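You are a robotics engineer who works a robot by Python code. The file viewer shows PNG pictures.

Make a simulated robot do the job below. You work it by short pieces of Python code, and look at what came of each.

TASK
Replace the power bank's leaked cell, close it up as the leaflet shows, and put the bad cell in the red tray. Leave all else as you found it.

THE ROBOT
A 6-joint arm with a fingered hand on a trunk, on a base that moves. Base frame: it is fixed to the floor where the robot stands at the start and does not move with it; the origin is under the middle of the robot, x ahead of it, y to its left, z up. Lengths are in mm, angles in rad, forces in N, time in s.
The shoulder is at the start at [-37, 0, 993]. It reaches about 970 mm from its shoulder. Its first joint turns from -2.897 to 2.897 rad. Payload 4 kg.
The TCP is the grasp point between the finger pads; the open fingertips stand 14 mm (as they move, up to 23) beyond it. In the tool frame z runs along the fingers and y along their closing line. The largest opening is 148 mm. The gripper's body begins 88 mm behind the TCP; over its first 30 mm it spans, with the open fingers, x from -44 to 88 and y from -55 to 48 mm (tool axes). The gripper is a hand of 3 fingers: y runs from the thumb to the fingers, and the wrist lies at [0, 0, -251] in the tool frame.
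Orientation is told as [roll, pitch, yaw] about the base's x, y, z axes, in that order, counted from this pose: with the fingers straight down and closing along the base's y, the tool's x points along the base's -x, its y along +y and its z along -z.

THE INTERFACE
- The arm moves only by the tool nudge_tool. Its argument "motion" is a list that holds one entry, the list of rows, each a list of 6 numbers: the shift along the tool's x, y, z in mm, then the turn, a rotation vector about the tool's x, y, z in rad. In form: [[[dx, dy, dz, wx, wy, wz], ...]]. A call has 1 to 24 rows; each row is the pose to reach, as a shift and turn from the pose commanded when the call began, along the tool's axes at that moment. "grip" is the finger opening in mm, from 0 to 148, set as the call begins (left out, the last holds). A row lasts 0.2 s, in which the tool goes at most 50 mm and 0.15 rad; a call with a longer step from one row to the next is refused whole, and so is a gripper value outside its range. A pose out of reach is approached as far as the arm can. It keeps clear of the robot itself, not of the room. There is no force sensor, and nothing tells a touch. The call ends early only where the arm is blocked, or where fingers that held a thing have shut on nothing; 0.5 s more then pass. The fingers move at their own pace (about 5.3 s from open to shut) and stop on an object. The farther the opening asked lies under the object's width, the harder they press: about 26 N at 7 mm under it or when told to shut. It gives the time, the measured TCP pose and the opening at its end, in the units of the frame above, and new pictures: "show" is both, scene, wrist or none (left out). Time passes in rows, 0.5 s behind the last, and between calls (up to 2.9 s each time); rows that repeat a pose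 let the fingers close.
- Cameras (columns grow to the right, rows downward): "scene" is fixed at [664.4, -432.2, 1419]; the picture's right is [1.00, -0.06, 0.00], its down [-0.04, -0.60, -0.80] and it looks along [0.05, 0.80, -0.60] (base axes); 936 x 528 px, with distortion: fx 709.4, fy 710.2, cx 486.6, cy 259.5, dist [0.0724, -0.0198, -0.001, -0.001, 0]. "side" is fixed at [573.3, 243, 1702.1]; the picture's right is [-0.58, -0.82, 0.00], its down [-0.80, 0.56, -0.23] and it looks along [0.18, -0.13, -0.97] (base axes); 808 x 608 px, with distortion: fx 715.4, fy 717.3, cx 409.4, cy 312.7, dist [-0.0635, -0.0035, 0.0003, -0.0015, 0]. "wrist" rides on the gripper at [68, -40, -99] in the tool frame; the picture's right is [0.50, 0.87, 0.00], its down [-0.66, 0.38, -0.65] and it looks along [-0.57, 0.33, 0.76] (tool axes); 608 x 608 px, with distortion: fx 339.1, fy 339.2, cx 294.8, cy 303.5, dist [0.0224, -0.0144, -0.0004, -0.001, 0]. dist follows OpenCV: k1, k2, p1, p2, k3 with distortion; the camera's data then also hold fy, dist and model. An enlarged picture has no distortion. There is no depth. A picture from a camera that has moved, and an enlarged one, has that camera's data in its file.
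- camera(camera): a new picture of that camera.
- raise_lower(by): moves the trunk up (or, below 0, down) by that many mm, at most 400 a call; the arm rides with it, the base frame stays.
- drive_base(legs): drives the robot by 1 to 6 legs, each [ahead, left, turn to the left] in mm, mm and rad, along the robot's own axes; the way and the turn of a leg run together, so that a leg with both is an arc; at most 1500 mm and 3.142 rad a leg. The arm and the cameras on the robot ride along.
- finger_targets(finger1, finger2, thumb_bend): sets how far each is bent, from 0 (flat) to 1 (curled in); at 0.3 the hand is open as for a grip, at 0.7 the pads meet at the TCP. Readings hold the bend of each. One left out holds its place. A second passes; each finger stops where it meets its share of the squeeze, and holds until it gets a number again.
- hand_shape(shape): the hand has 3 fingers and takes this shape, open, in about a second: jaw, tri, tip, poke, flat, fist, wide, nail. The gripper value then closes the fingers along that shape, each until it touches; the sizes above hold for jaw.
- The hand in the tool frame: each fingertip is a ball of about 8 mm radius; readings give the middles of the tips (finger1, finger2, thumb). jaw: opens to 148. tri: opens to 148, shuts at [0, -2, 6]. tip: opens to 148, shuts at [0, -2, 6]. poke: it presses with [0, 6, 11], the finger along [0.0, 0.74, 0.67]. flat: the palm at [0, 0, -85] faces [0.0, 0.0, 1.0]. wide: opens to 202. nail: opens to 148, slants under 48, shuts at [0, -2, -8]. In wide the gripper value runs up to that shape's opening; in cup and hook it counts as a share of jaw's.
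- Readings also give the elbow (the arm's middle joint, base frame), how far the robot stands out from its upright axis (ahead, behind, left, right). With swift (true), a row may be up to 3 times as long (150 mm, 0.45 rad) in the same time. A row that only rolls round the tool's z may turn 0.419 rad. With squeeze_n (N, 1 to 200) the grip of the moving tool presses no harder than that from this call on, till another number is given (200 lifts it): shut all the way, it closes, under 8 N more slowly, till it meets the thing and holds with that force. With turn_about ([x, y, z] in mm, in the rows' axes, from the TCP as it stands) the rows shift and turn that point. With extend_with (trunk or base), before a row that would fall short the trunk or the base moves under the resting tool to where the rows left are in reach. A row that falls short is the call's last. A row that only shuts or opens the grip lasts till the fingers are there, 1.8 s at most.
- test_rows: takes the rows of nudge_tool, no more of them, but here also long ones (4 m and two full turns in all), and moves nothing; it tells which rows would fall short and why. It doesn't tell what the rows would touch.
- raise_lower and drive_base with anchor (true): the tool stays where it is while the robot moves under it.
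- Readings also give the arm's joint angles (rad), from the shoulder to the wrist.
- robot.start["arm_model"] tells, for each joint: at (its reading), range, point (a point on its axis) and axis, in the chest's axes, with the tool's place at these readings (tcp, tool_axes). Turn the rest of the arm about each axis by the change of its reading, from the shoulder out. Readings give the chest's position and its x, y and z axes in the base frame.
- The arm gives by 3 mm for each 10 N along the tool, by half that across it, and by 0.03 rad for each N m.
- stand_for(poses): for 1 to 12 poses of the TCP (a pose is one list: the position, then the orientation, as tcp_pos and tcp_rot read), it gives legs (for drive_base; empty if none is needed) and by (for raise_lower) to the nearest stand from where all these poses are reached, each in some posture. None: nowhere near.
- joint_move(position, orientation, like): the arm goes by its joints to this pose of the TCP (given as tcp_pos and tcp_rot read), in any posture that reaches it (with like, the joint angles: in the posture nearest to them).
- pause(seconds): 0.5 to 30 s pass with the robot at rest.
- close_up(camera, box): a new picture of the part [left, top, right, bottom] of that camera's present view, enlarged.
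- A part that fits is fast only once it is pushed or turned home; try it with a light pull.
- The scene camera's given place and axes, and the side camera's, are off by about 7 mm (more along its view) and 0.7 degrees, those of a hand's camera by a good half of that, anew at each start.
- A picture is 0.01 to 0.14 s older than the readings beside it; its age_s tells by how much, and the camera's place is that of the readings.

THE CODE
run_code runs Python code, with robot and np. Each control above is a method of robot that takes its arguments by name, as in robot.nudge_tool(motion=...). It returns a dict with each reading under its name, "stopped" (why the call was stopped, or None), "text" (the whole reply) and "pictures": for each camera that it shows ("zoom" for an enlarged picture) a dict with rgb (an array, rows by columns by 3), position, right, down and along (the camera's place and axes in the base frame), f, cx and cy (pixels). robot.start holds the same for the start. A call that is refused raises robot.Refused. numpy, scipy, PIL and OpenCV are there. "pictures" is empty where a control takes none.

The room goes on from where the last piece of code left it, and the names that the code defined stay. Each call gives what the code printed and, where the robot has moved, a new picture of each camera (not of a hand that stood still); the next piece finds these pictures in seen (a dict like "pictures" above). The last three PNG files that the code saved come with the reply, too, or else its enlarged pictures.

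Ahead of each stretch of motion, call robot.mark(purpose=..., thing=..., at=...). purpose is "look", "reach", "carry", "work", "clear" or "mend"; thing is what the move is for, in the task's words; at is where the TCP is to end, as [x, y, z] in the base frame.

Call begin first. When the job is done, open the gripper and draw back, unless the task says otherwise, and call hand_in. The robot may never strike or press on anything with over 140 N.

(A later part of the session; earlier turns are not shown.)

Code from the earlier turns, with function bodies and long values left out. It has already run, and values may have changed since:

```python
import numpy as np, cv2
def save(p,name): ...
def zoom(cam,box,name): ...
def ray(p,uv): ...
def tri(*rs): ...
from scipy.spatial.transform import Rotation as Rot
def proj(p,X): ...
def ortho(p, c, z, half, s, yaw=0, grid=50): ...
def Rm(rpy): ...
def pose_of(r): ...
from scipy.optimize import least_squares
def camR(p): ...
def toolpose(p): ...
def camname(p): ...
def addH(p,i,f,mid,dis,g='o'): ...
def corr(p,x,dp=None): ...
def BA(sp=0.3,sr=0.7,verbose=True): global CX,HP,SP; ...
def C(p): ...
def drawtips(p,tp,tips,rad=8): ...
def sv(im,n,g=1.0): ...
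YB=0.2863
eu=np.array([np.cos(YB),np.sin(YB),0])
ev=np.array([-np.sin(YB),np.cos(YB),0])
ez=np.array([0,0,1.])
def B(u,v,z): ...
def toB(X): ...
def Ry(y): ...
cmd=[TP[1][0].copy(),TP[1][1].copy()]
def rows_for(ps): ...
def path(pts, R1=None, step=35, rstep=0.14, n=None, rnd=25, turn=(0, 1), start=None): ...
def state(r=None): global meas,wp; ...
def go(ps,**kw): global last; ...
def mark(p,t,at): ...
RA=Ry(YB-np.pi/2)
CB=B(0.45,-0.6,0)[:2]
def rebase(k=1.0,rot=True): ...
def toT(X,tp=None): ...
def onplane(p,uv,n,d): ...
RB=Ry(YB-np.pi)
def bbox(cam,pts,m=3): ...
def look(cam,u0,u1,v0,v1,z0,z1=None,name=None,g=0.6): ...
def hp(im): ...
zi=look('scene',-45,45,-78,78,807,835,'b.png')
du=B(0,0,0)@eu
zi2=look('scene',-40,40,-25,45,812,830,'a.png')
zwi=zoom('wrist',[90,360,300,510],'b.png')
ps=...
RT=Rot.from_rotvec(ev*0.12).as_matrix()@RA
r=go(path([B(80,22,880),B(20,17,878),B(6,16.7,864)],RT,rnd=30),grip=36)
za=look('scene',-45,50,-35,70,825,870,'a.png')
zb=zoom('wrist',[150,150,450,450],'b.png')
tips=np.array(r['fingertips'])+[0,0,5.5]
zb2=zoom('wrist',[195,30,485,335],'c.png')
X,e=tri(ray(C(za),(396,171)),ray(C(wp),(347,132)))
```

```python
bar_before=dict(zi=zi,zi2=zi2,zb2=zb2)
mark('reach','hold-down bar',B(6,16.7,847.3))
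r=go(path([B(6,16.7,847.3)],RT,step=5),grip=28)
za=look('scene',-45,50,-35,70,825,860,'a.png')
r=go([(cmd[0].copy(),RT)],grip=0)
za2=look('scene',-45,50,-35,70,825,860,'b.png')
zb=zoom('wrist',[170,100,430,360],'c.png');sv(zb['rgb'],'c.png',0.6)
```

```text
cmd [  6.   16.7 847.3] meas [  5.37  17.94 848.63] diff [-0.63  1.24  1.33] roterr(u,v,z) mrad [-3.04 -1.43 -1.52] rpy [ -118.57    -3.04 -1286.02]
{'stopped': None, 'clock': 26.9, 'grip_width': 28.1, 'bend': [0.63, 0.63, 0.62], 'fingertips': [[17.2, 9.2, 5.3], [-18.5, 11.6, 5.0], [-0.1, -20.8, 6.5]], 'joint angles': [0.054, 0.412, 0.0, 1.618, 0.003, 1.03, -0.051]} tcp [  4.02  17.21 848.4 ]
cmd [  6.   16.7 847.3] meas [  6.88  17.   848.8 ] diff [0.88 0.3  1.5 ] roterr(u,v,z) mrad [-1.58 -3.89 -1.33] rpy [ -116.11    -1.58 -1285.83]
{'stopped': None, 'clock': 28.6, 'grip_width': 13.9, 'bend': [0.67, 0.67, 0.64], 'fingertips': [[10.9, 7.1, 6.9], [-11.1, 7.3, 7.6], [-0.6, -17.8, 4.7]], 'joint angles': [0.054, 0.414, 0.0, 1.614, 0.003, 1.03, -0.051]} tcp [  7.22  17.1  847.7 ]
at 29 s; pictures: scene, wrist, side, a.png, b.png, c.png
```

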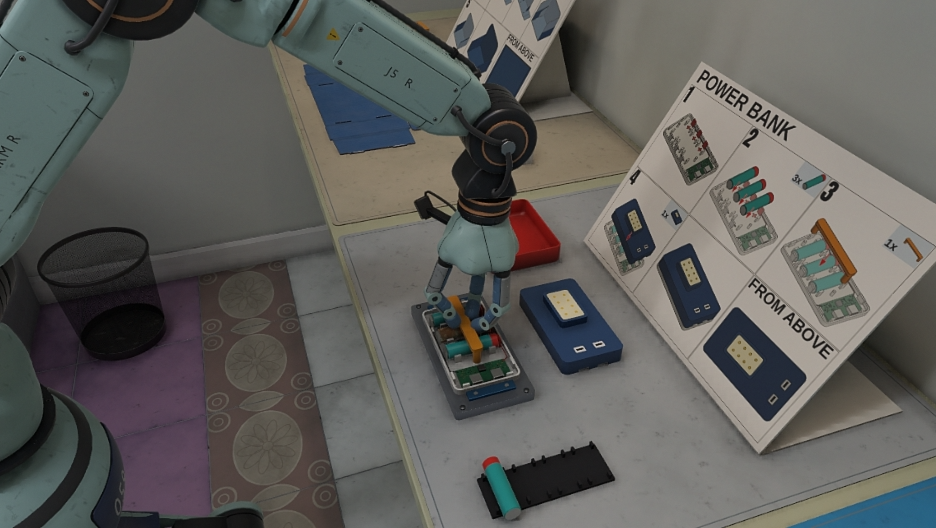

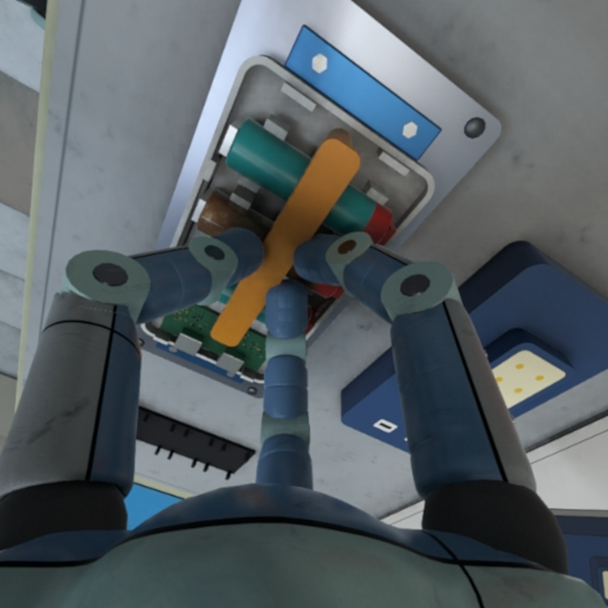

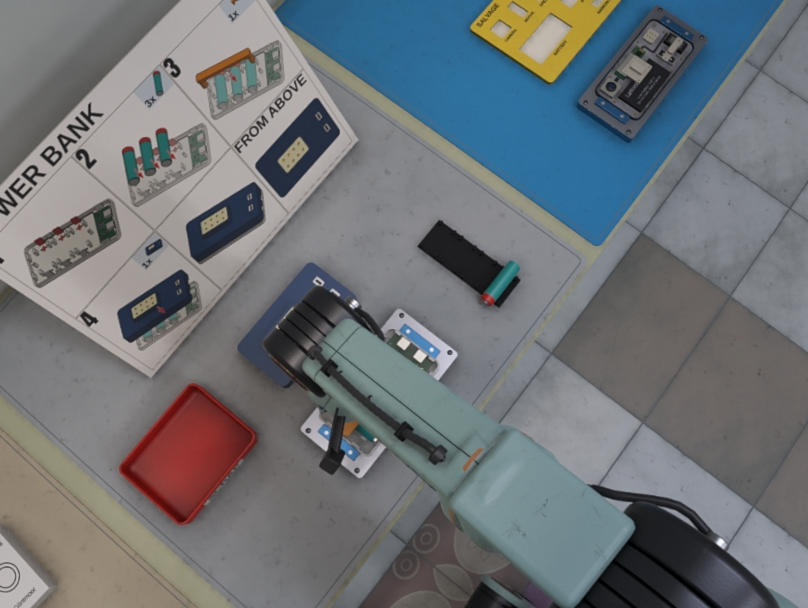

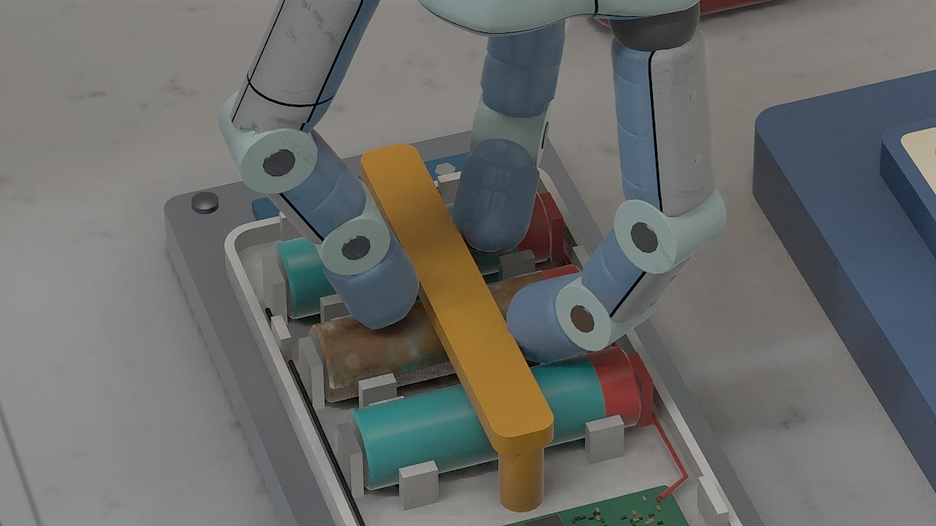

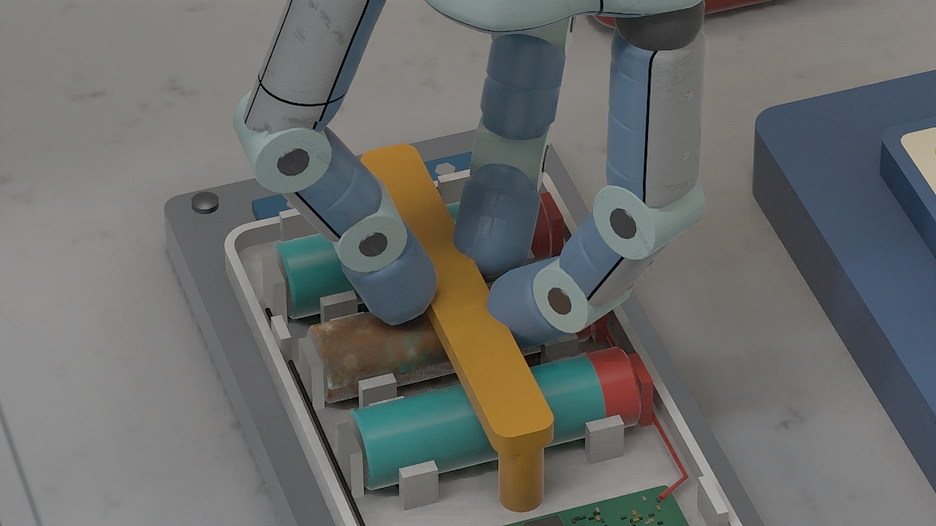

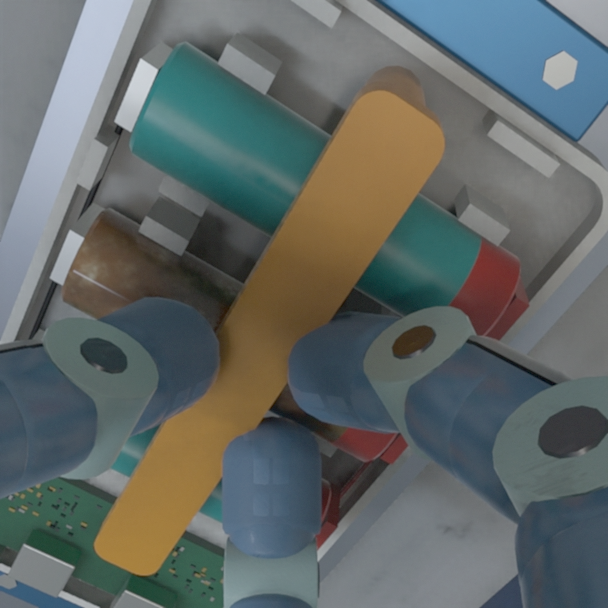

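```python
bar_grip=dict(meas=(meas[0].copy(),meas[1].copy()),wp=wp,zb=zb,za=za2,cmd=(cmd[0].copy(),cmd[1].copy()))
mark('work','hold-down bar',B(6,16.7,855))
r=go([(B(6,16.7,847.3+d),RT) for d in (2,4,6,8)])
za=look('scene',-45,50,-35,70,825,860,'a.png')
zb=zoom('wrist',[170,100,430,360],'c.png');sv(zb['rgb'],'c.png',0.6)
```

```text
cmd [  6.   16.7 855.3] meas [  6.44  17.57 855.44] diff [0.44 0.87 0.14] roterr(u,v,z) mrad [-1.63 -5.29 -1.6 ] rpy [ -114.71    -1.63 -1286.1 ]
{'stopped': None, 'clock': 30.0, 'grip_width': 12.0, 'bend': [0.71, 0.71, 0.65], 'fingertips': [[5.9, 2.8, 4.0], [-5.5, 2.4, 4.4], [0.0, -15.1, 4.7]], 'joint angles': [0.054, 0.403, 0.0, 1.607, 0.003, 1.049, -0.051]} tcp [  6.69  17.78 854.3 ]
at 30 s; pictures: scene, wrist, side, a.png, c.png
```

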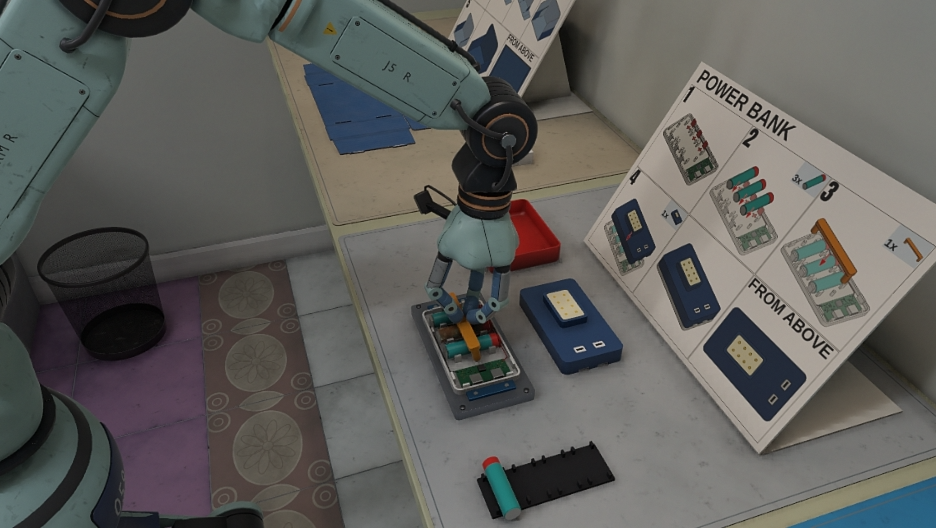

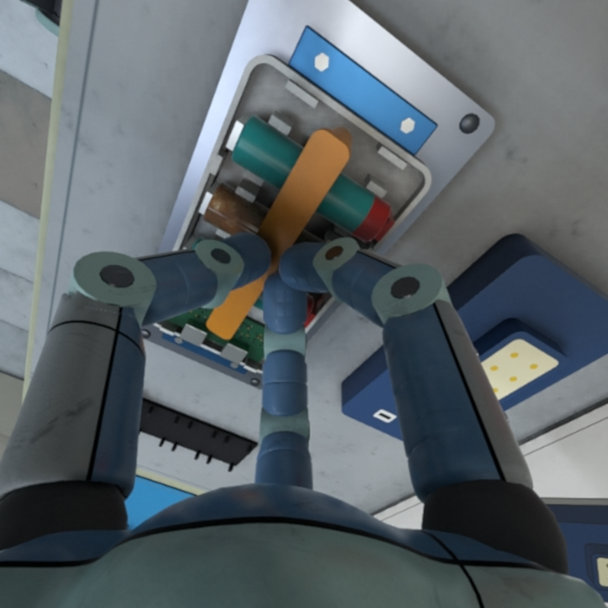

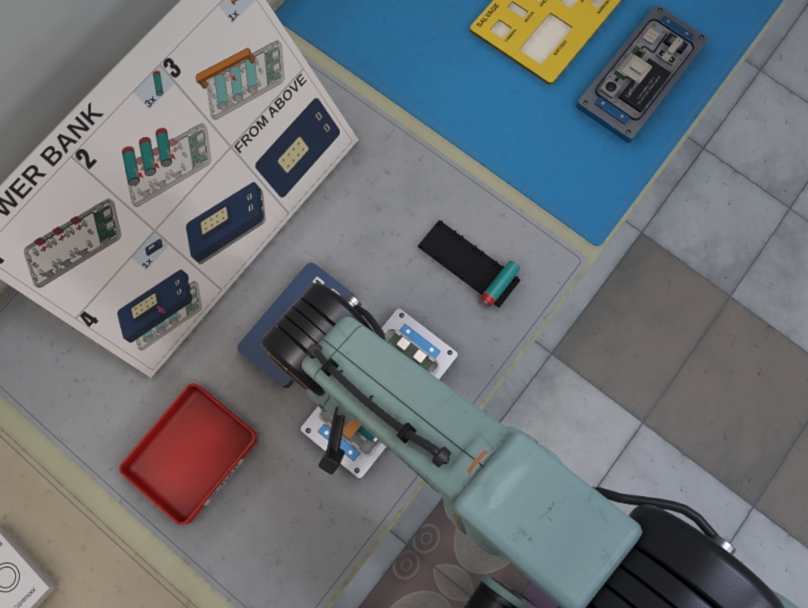

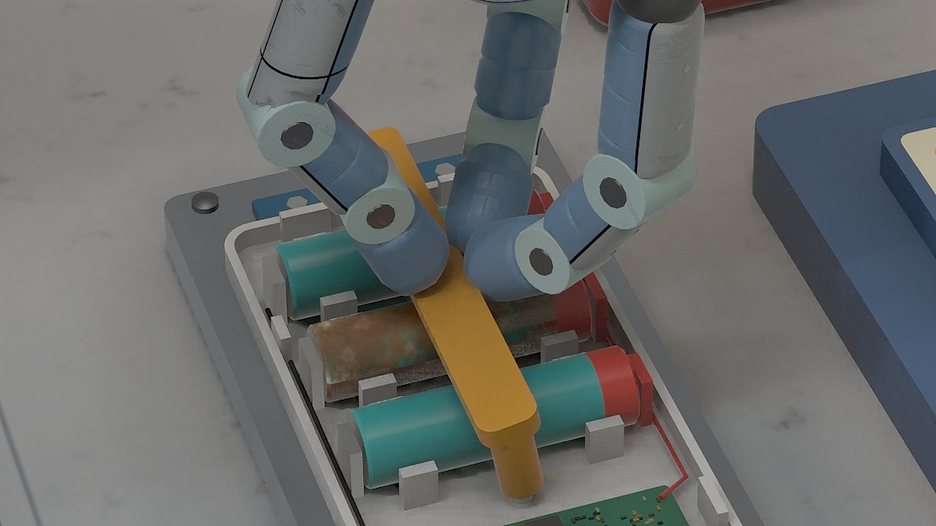

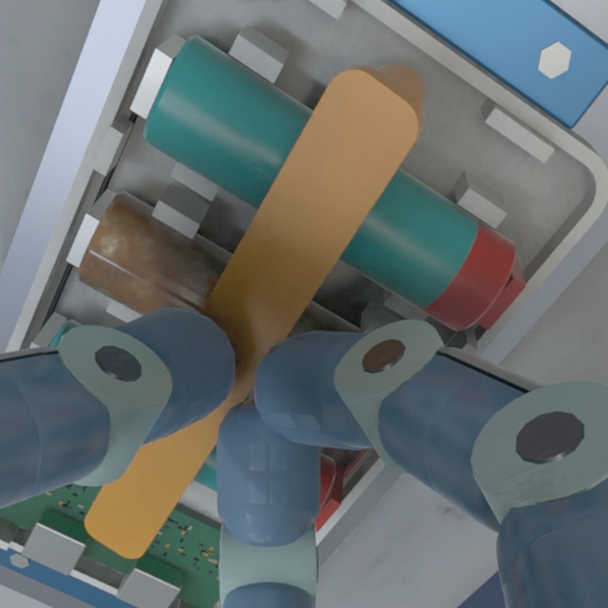

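```python
for n,a,b in [('th',(394,283),(165,357)),('f1',(492,238),(343,366)),('f2',(530,302),(272,465))]:
    X,e=tri(ray(C(bar_grip['za']),a),ray(C(bar_grip['zb']),b));print(n,toT(X,bar_grip['meas']),toB(X),e[0])
for n,a,b in [('th',(405,253),(180,367)),('f1',(484,222),(311,387)),('f2',(507,259),(268,450))]:
    X,e=tri(ray(C(za),a),ray(C(zb),b));print(n,toT(X),toB(X),e[0])
def rrect(a,b,r,z):
    P=[]
    for k,(sx,sy) in enumerate([(1,1),(-1,1),(-1,-1),(1,-1)]):
        for t in np.linspace(k*np.pi/2,(k+1)*np.pi/2,8):P.append([sx*(a-r)+r*np.cos(t),sy*(b-r)+r*np.sin(t),z])
    return np.array(P+P[:1])
def circ(c,r,e1,e2): t=np.linspace(0,2*np.pi,40)[:,None];return np.array(c)+r*(np.cos(t)*np.array(e1)+np.sin(t)*np.array(e2))
BAR=[rrect(7,52,3,0),rrect(7,52,3,-5)]+[circ([0,s*45.5,-25.5],4.6,[1,0,0],[0,1,0]) for s in(1,-1)]
RBK=np.stack([eu,ev,ez],1)
def draw(p,model,t,rv=(0,0,0),im=None,col=(0,255,0)):
    im=(255*(p['rgb']/255.)**0.6).astype(np.uint8) if im is None else im
    R=RBK@Rot.from_rotvec(rv).as_matrix();q=C(p)
    for L in model:
        uv=proj(q,B(*t)+L@R.T);cv2.polylines(im,[np.round(uv*16).astype(np.int32)],False,col,1,cv2.LINE_AA,4)
    return im
sv(draw(zi2,BAR,(0,16.5,834.5)),'a.png')
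sv(draw(za,BAR,(-4,16.5,838),(0,-0.17,0)),'b.png')
sv(draw(zb,BAR,(-4,16.5,838),(0,-0.17,0)),'c.png')
```

```text
th [ -0.3  -19.52  12.38] [-13.95  16.71 838.76] 0.25098618094200326
f1 [11.86  7.73 13.67] [ 12.99  28.83 834.3 ] 0.4489318519144222
f2 [-12.59   8.17  13.14] [ 13.46   4.38 834.82] 0.7475764730316489
th [ -0.12 -16.54  11.12] [-11.26  17.46 846.29] 0.04997280495967864
f1 [ 6.93  4.44 11.32] [  9.57  24.48 843.68] 0.474415104172251
f2 [-7.89  4.67 10.47] [  9.87   9.65 844.52] 0.6344766771285152
at 30 s; pictures: a.png, b.png, c.png
```

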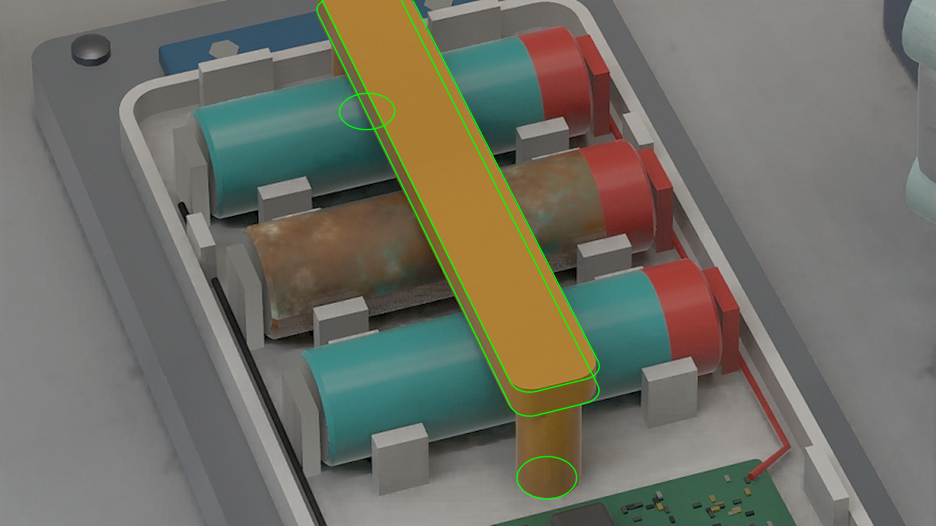

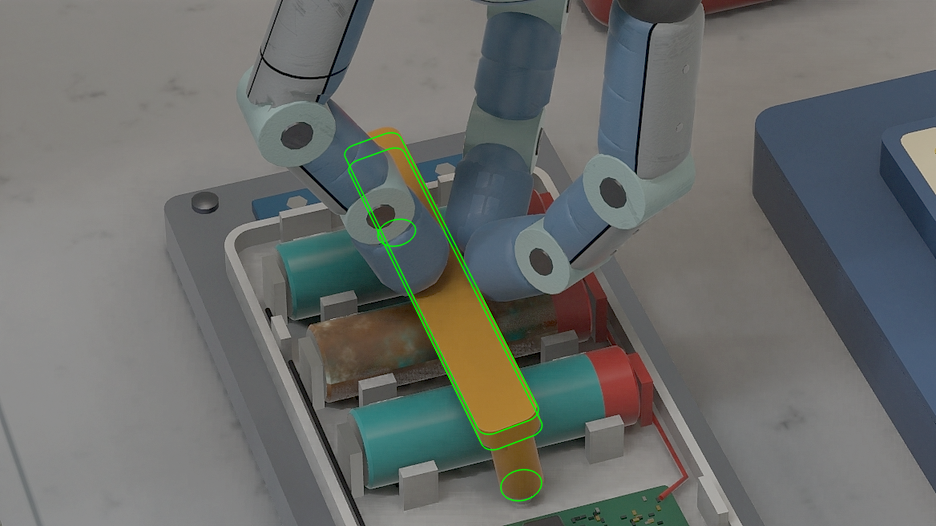

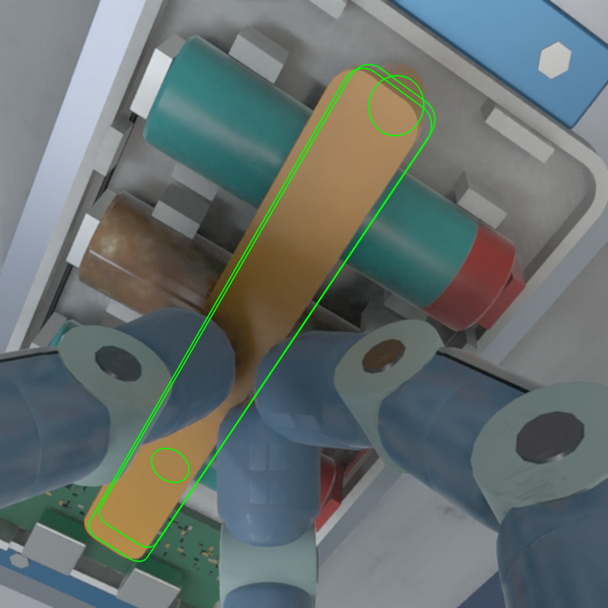

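```python
print(proj(C(zb),SP['hexFR']),(554,61),proj(C(bar_grip['zb']),SP['hexFR']),(560,70))
mark('mend','hold-down bar',B(5,16.7,854))
r=go([(B(5.5,16.7,855.3),RT),(B(5,16.7,855.3),RT),(B(5,16.7,855),RT),(B(5,16.7,854),RT)],grip=32)
za=look('scene',-45,50,-35,70,825,860,'a.png')
zb=zoom('wrist',[170,100,430,360],'c.png');sv(zb['rgb'],'c.png',0.6)
```

```text
[558.7   62.12] (554, 61) [566.8   65.99] (560, 70)
cmd [  5.   16.7 854. ] meas [  4.37  17.82 854.91] diff [-0.63  1.12  0.91] roterr(u,v,z) mrad [-2.27 -2.44 -1.6 ] rpy [ -117.56    -2.27 -1286.1 ]
{'stopped': None, 'clock': 31.9, 'grip_width': 31.3, 'bend': [0.62, 0.62, 0.62], 'fingertips': [[20.7, 12.1, 5.6], [-20.2, 12.2, 5.6], [-0.3, -23.8, 5.7]], 'joint angles': [0.054, 0.405, 0.0, 1.613, 0.003, 1.044, -0.051]} tcp [  4.05  18.35 852.5 ]
at 32 s; pictures: scene, wrist, side, a.png, c.png
```

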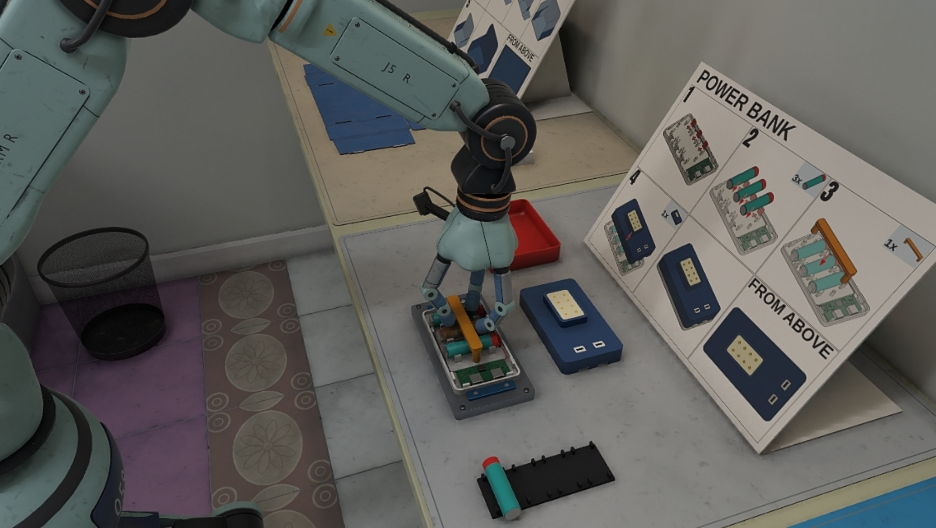

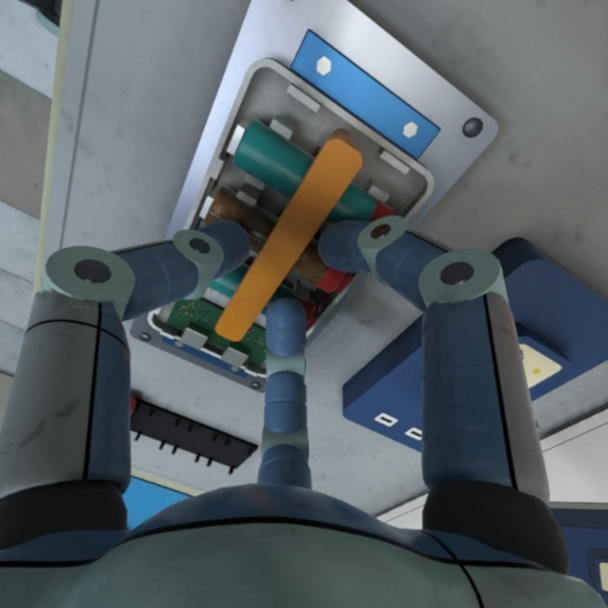

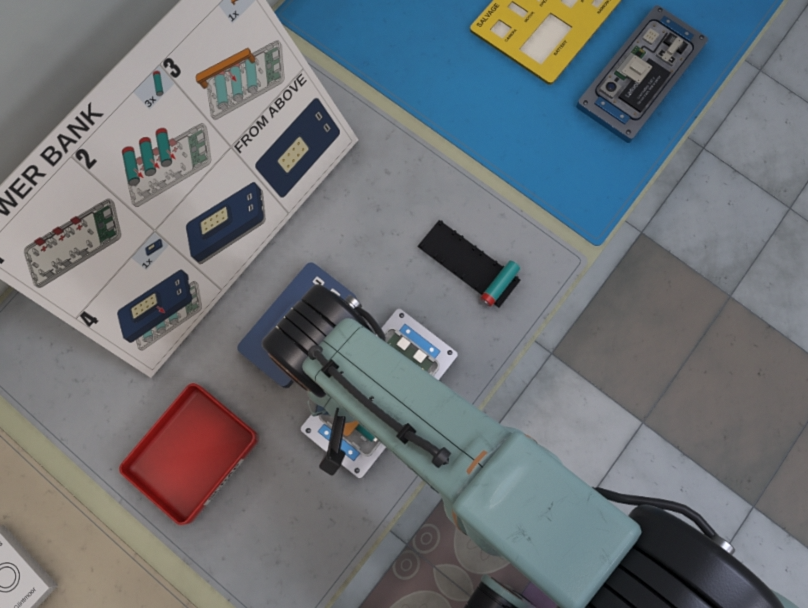

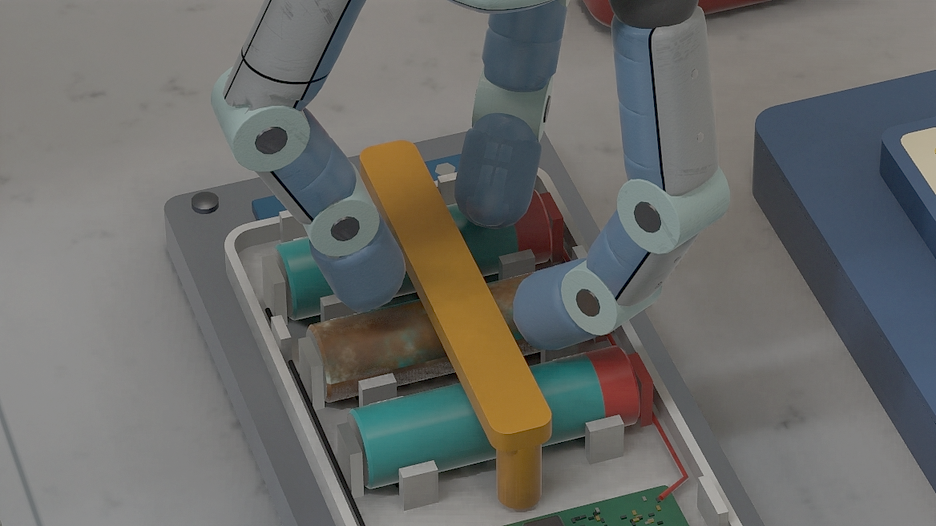

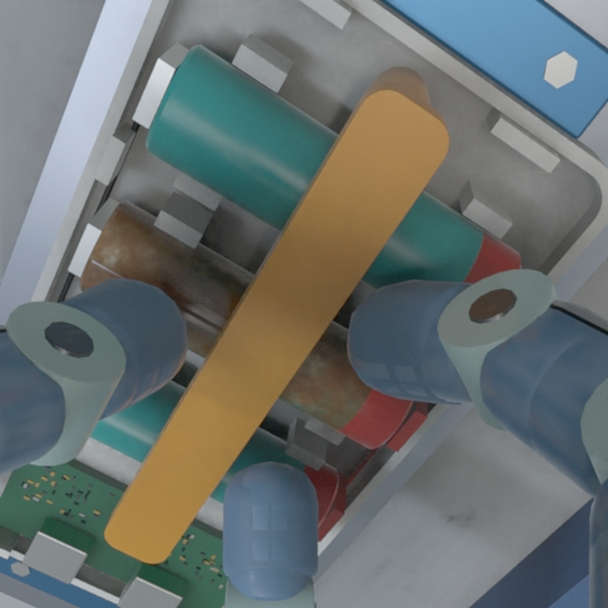

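```python
FEAT={'hexFR':toB(SP['hexFR']),'hexFL':toB(SP['hexFR'])-[38,0,0],'hexL':toB(SP['hexL']),'hexR':toB(SP['hexR'])}
def findhex(p,f,half=5.5):
    q=C(p);s=10;X=B(*f);uv=proj(q,X);h,w=p['rgb'].shape[:2]
    if not(8<uv[0]<w-8 and 8<uv[1]<h-8):return None
    im=ortho(q,X,f[2],(half,half),s,YB,0).astype(float)
    m=((im[...,0]/(im[...,2]+1))>0.72).astype(np.uint8)
    n,lab,st,ce=cv2.connectedComponentsWithStats(m)
    c=[i for i in range(1,n) if 1200<st[i,4]<2900 and st[i,2]<72 and st[i,3]<72]
    if not c:return None
    i=c[0];return np.array([ce[i,0]/s-half,half-ce[i,1]/s]),st[i,4]
def handoff():
    # where the fixture's bolt heads seem to be, less where they are: the hand's true place is meas - this
    out={}
    for k,f in FEAT.items():
        uv=proj(C(wp),B(*f))
        if not(15<uv[0]<593 and 15<uv[1]<593):continue
        b=[int(max(0,uv[0]-60)),int(max(0,uv[1]-60)),int(min(608,uv[0]+60)),int(min(608,uv[1]+60))]
        o=findhex(robot.close_up(camera='wrist',box=b)['pictures']['zoom'],f)
        if o:out[k]=o
    print(out);return out
handoff()
RT2=Rot.from_rotvec(ev*0.07).as_matrix()@RA
mark('mend','hold-down bar',B(5.8,16,847.1))
r=go(path([B(5.8,16,847.1)],RT2,n=3),grip=27,squeeze_n=8)
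r=go([(cmd[0].copy(),RT2)],grip=0)
handoff()
za=look('scene',-45,50,-35,70,825,860,'a.png')
zb=zoom('wrist',[170,100,430,360],'c.png');sv(zb['rgb'],'c.png',0.6)
```

```text
{'hexFR': (array([-1.39, -0.47]), np.int32(1908)), 'hexFL': (array([-1.72, -0.51]), np.int32(1903))}
cmd [  5.8  16.  847.1] meas [  5.82  15.98 848.54] diff [ 0.02 -0.02  1.44] roterr(u,v,z) mrad [-5.06 -0.24 -2.71] rpy [  -69.75    -5.06 -1287.21]
{'stopped': None, 'clock': 33.0, 'grip_width': 26.3, 'bend': [0.63, 0.63, 0.63], 'fingertips': [[18.6, 9.5, 6.2], [-18.3, 11.4, 6.7], [-0.1, -20.0, 5.8]], 'joint angles': [0.056, 0.384, 0.0, 1.663, 0.003, 0.965, -0.052]} tcp [  5.09  16.59 846.8 ]
cmd [  5.8  16.  847.1] meas [  6.16  16.25 847.77] diff [0.36 0.25 0.67] roterr(u,v,z) mrad [-0.66 -1.29 -4.94] rpy [  -68.71    -0.65 -1289.43]
{'stopped': None, 'clock': 34.8, 'grip_width': 15.4, 'bend': [0.69, 0.68, 0.64], 'fingertips': [[9.1, 7.0, 4.1], [-7.3, 7.3, 6.7], [0.7, -19.2, 5.7]], 'joint angles': [0.059, 0.382, 0.0, 1.667, 0.009, 0.962, -0.056]} tcp [  5.9  15.1 847.7]
{'hexFR': (array([0.09, 0.4 ]), np.int32(1885)), 'hexFL': (array([0.26, 0.4 ]), np.int32(1872))}
at 35 s; pictures: scene, wrist, side, a.png, c.png
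```

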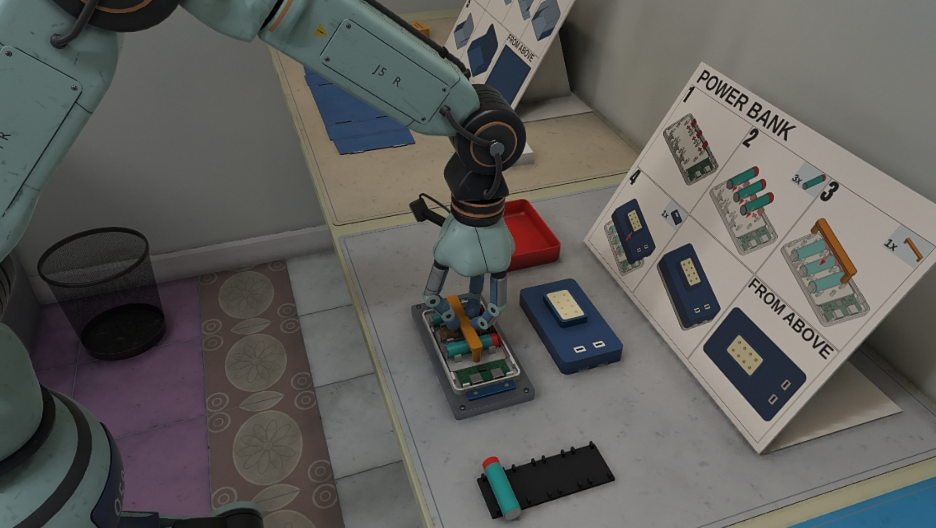

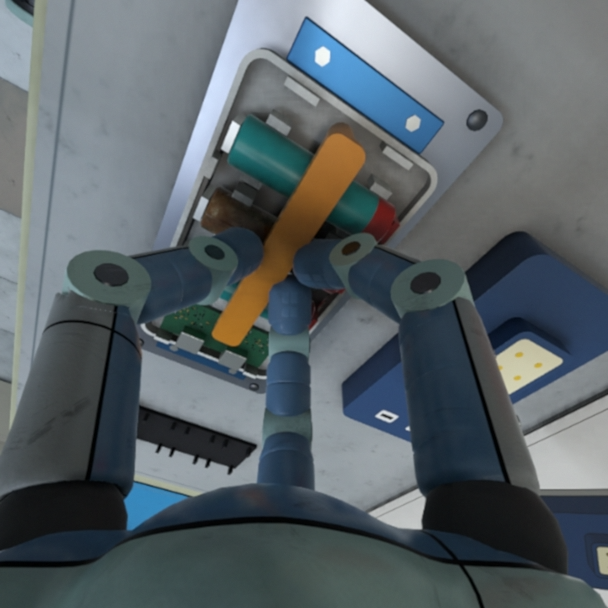

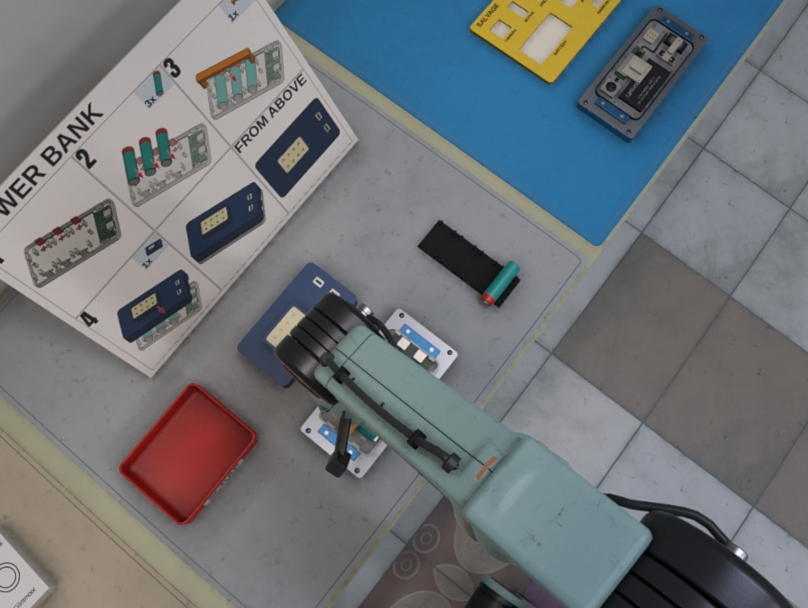

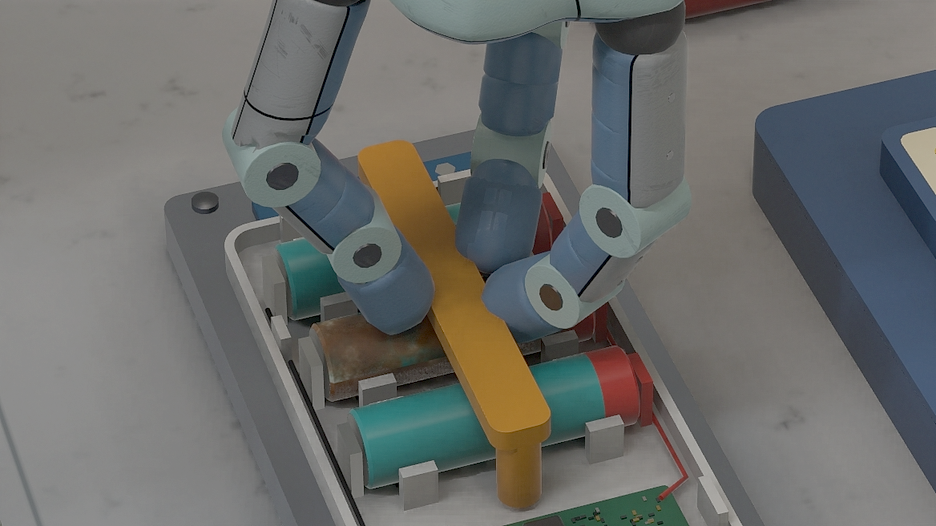

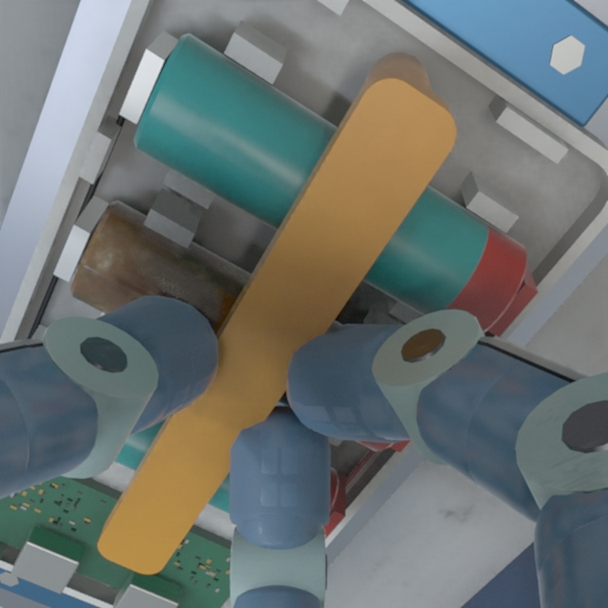

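```python
bar_grip=dict(meas=(meas[0].copy(),meas[1].copy()),wp=wp,zb=zb,za=za,cmd=(cmd[0].copy(),cmd[1].copy()))
mark('work','hold-down bar',B(5.8,16,862))
r=go([(B(5.8,16,847.1+d),RT2) for d in (2,4.5,7.5,11,15)])
handoff()
za=look('scene',-45,50,-35,70,825,860,'a.png')
zb=zoom('wrist',[170,100,430,360],'c.png');sv(zb['rgb'],'c.png',0.6)
```

```text
cmd [  5.8  16.  862.1] meas [  5.09  15.44 863.34] diff [-0.71 -0.56  1.24] roterr(u,v,z) mrad [ 2.37 -0.78 -6.16] rpy [  -69.23     2.38 -1290.66]
{'stopped': None, 'clock': 36.3, 'grip_width': 11.9, 'bend': [0.7, 0.71, 0.65], 'fingertips': [[8.5, 3.9, 3.6], [-5.0, 3.2, 5.6], [-0.5, -15.1, 4.7]], 'joint angles': [0.059, 0.361, 0.0, 1.656, 0.012, 0.993, -0.059]} tcp [  4.83  16.77 862.1 ]
{'hexFR': (array([-0.21, -1.35]), np.int32(1882)), 'hexFL': (array([-0.33, -1.3 ]), np.int32(1901)), 'hexL': (array([-0.81, -2.12]), np.int32(1859)), 'hexR': (array([-0.65, -2.11]), np.int32(1852))}
at 36 s; pictures: scene, wrist, side, a.png, c.png
```

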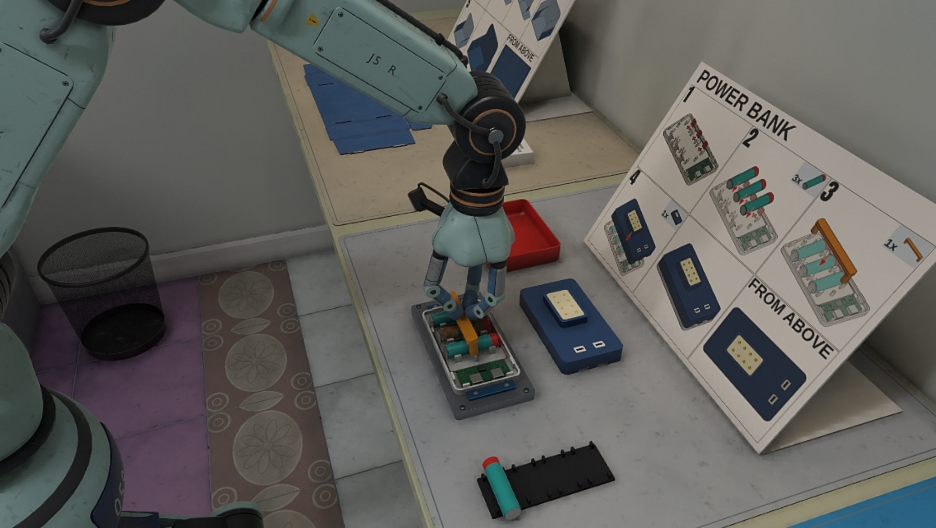

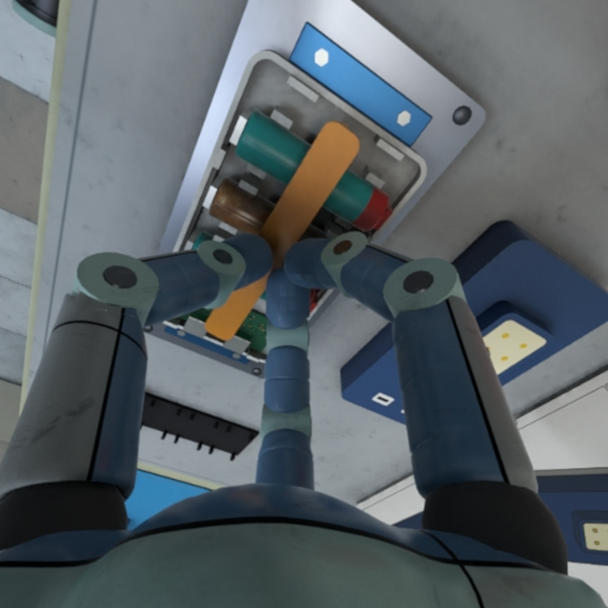

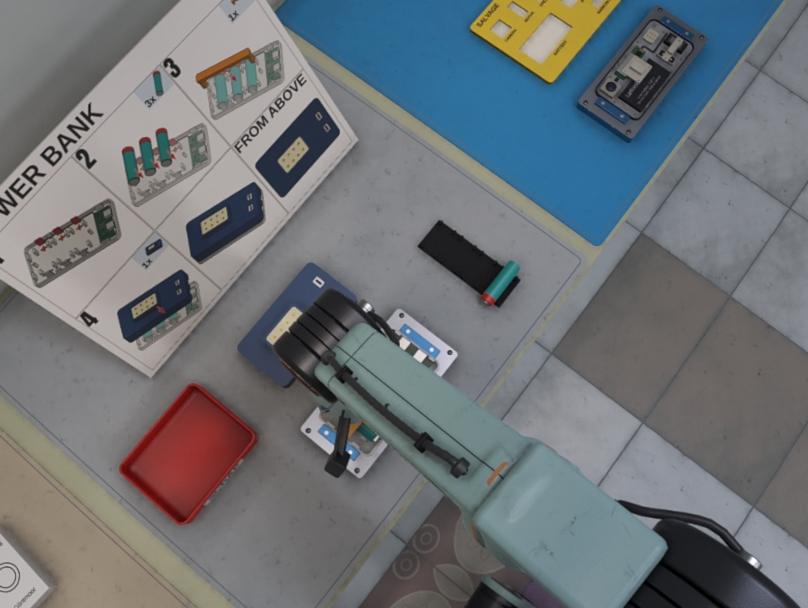

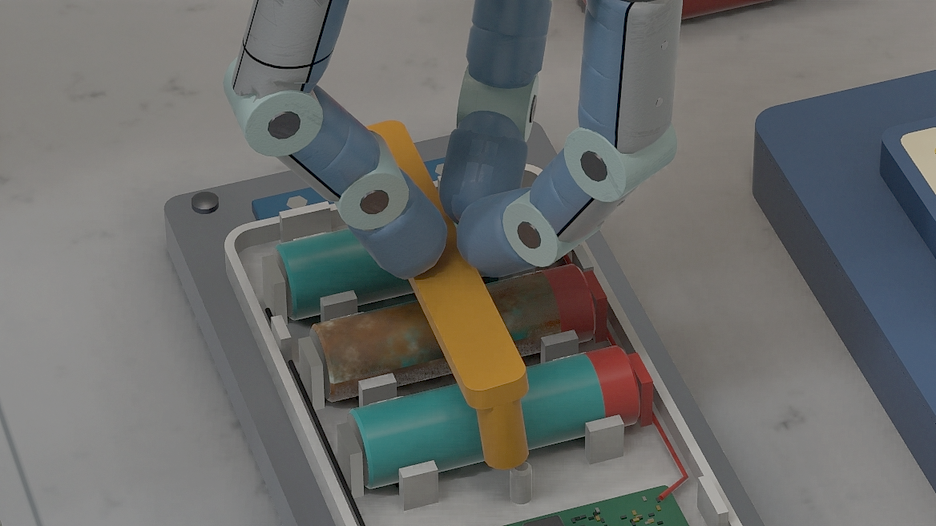

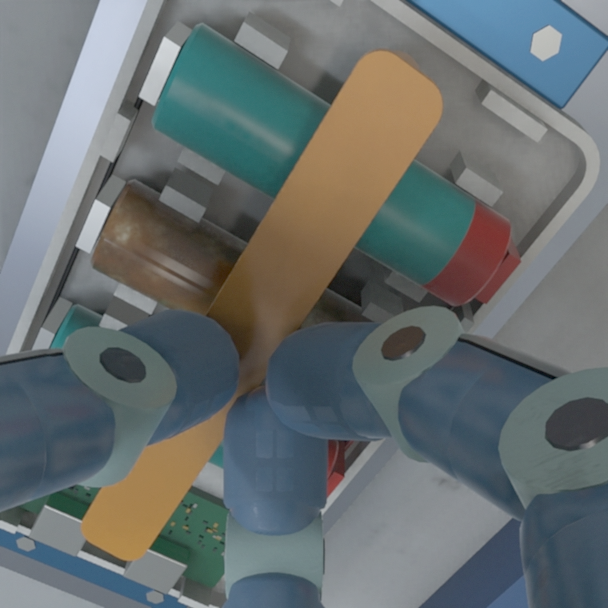

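```python
from scipy.ndimage import map_coordinates
def wristfix(offs):
    # small world correction (about the camera) of the wrist camera's read pose
    q=C(wp);obs={k:proj(q,B(*(FEAT[k]+[o[0][0],o[0][1],0]))) for k,o in offs.items()}
    def res(d):
        qq=corr(wp,CX,d)
        return np.concatenate([(proj(qq,B(*FEAT[k]))-obs[k])/0.2 for k in obs]+[d[:3]/0.5,d[3:]/1.5])
    return least_squares(res,np.zeros(6)).x
def dense(L,ds=1.5):
    s=np.r_[0,np.cumsum(np.linalg.norm(np.diff(L,axis=0),axis=1))];t=np.arange(0,s[-1],ds)
    f=lambda t:np.stack([np.interp(t,s,L[:,k]) for k in range(3)],1)
    return f(t),f(t+0.1)
def Xw(x,P): return B(*x[:3])+P@(RBK@Rot.from_rotvec(x[3:6]).as_matrix()).T
def fitpts(obs,x0,free=None):
    # obs: (camera, polyline, [pixels])
    x0=np.array(x0,float);free=list(range(6)) if free is None else free
    def res(y):
        x=x0.copy();x[free]=y;o=[]
        for q,L,uvs in obs:
            P=proj(q,Xw(x,L));a=P[:-1];d=P[1:]-a;mm=np.linalg.norm(B(*x[:3])-q['position'])/q['f']
            for uv in uvs:
                t=np.clip(((uv-a)*d).sum(1)/((d*d).sum(1)+1e-9),0,1);e=uv-a-t[:,None]*d;i=np.argmin((e*e).sum(1));o.append(np.sign(d[i,0]*e[i,1]-d[i,1]*e[i,0])*np.linalg.norm(e[i])*mm)
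        return np.array(o)
    s=least_squares(res,x0[free],loss='soft_l1',f_scale=0.2,x_scale=np.array([1,1,1,.02,.02,.02])[free]);x=x0.copy();x[free]=s.x;return x,s.fun
def drawq(q,model,x,im=None,col=(0,255,0)):
    im=(255*(q['rgb']/255.)**0.6).astype(np.uint8) if im is None else im
    for L in model: cv2.polylines(im,[np.round(proj(q,Xw(np.array(x,float),L))*16).astype(np.int32)],False,col,1,cv2.LINE_AA,4)
    return im
dW=wristfix(handoff());print(dW)
qa=C(za);qb=corr(zb,CX,dW)
BAR=[rrect(6.9,52,3,0),rrect(6.9,52,3,-5)]+[circ([0,s*45.5,-25.3],4.75,[1,0,0],[0,1,0]) for s in(1,-1)]
obs=[(qa,BAR[0],[(385,122),(500,385),(500,318),(420,163),(490,297)]),(qa,BAR[1],[(500,403),(440,345)]),(qa,BAR[3],[(507,469),(526,458),(487,461)]),
(qb,BAR[0],[(415,67),(331,104),(277,196),(356,246),(397,184),(105,550),(160,515),(100,486)])]
xb,e=fitpts(obs,[-3,16,845,0,-0.05,0]);print(xb[:3],xb[3:]*1000,e)
sv(drawq(qa,BAR,xb),'a.png');sv(drawq(qb,BAR,xb),'b.png')
zp=look('scene',-15,15,-45,-15,808,835,'c.png')
```

```text
{'hexFR': (array([-0.21, -1.35]), np.int32(1883)), 'hexFL': (array([-0.33, -1.3 ]), np.int32(1899)), 'hexL': (array([-0.81, -2.12]), np.int32(1860)), 'hexR': (array([-0.65, -2.11]), np.int32(1849))}
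[-0.01  1.03 -0.45  1.68  0.06  2.58]
[ -4.54  18.59 844.47] [ -85.6  -130.4   -29.32] [-0.01  0.08  0.14 -0.28  0.26 -0.03 -0.12  0.13 -0.03 -0.01  0.11  0.37  0.08  0.58  0.37  0.07 -1.12  0.19]
at 36 s; pictures: a.png, b.png, c.png
```

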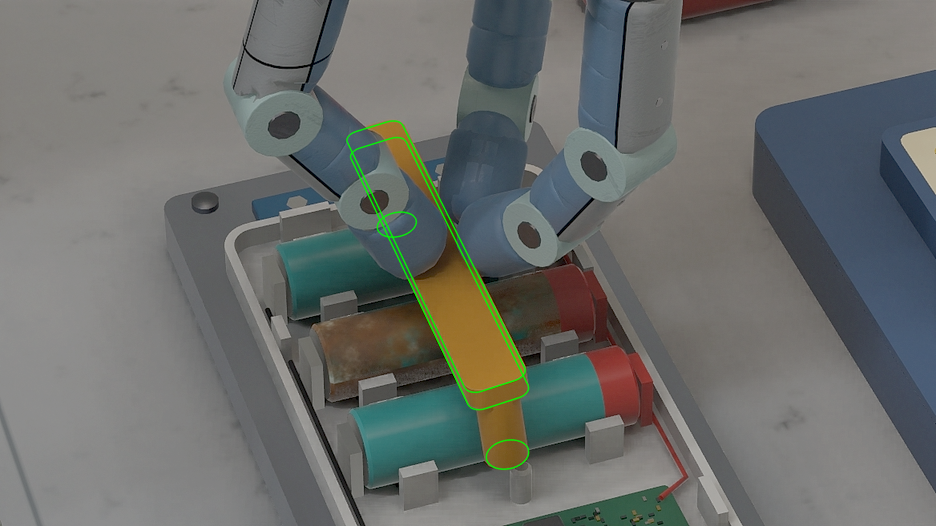

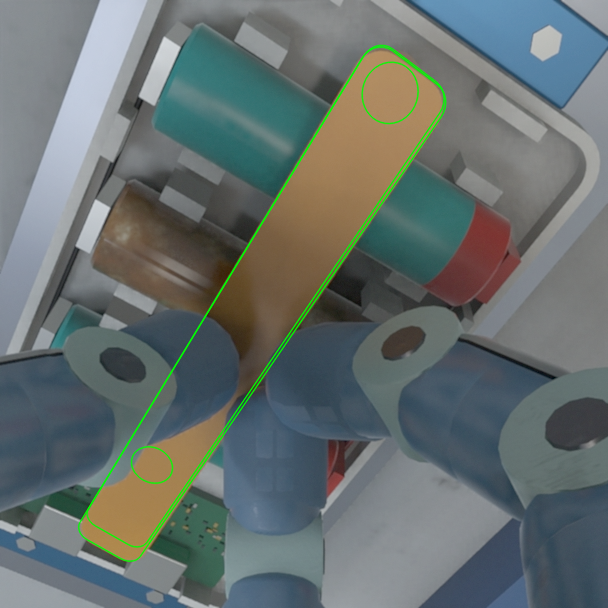

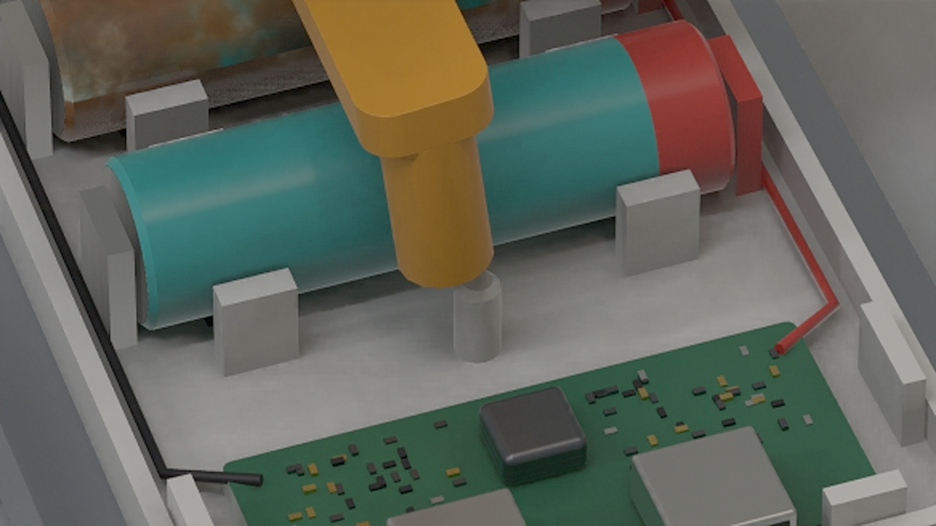

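```python
mark('work','hold-down bar',B(9.5,15,871))
r=go([(B(*p),RT2) for p in [(7.8,15.5,862.3),(9.3,15,863.3),(9.5,15,865.5),(9.5,15,868),(9.5,15,871)]])
dW=wristfix(handoff())
za=look('scene',-45,50,-35,70,825,860,'a.png')
zb=zoom('wrist',[170,100,430,360],'c.png');sv(zb['rgb'],'c.png',0.6)
```

```text
cmd [  9.5  15.  871. ] meas [  9.09  15.94 870.82] diff [-0.41  0.94 -0.18] roterr(u,v,z) mrad [ 3.1  -1.72 -3.89] rpy [  -68.29     3.11 -1288.38]
{'stopped': None, 'clock': 37.6, 'grip_width': 11.6, 'bend': [0.7, 0.71, 0.65], 'fingertips': [[8.0, 3.8, 4.3], [-5.0, 3.2, 5.6], [-0.5, -15.1, 4.7]], 'joint angles': [0.061, 0.36, 0.0, 1.632, 0.012, 1.019, -0.063]} tcp [  8.3   15.43 869.3 ]
{'hexFR': (array([-0.05,  0.45]), np.int32(1882)), 'hexFL': (array([-0.11,  0.43]), np.int32(1879)), 'hexL': (array([-0.3 ,  0.09]), np.int32(1852)), 'hexR': (array([-0.26,  0.1 ]), np.int32(1843))}
at 38 s; pictures: scene, wrist, side, a.png, c.png
```

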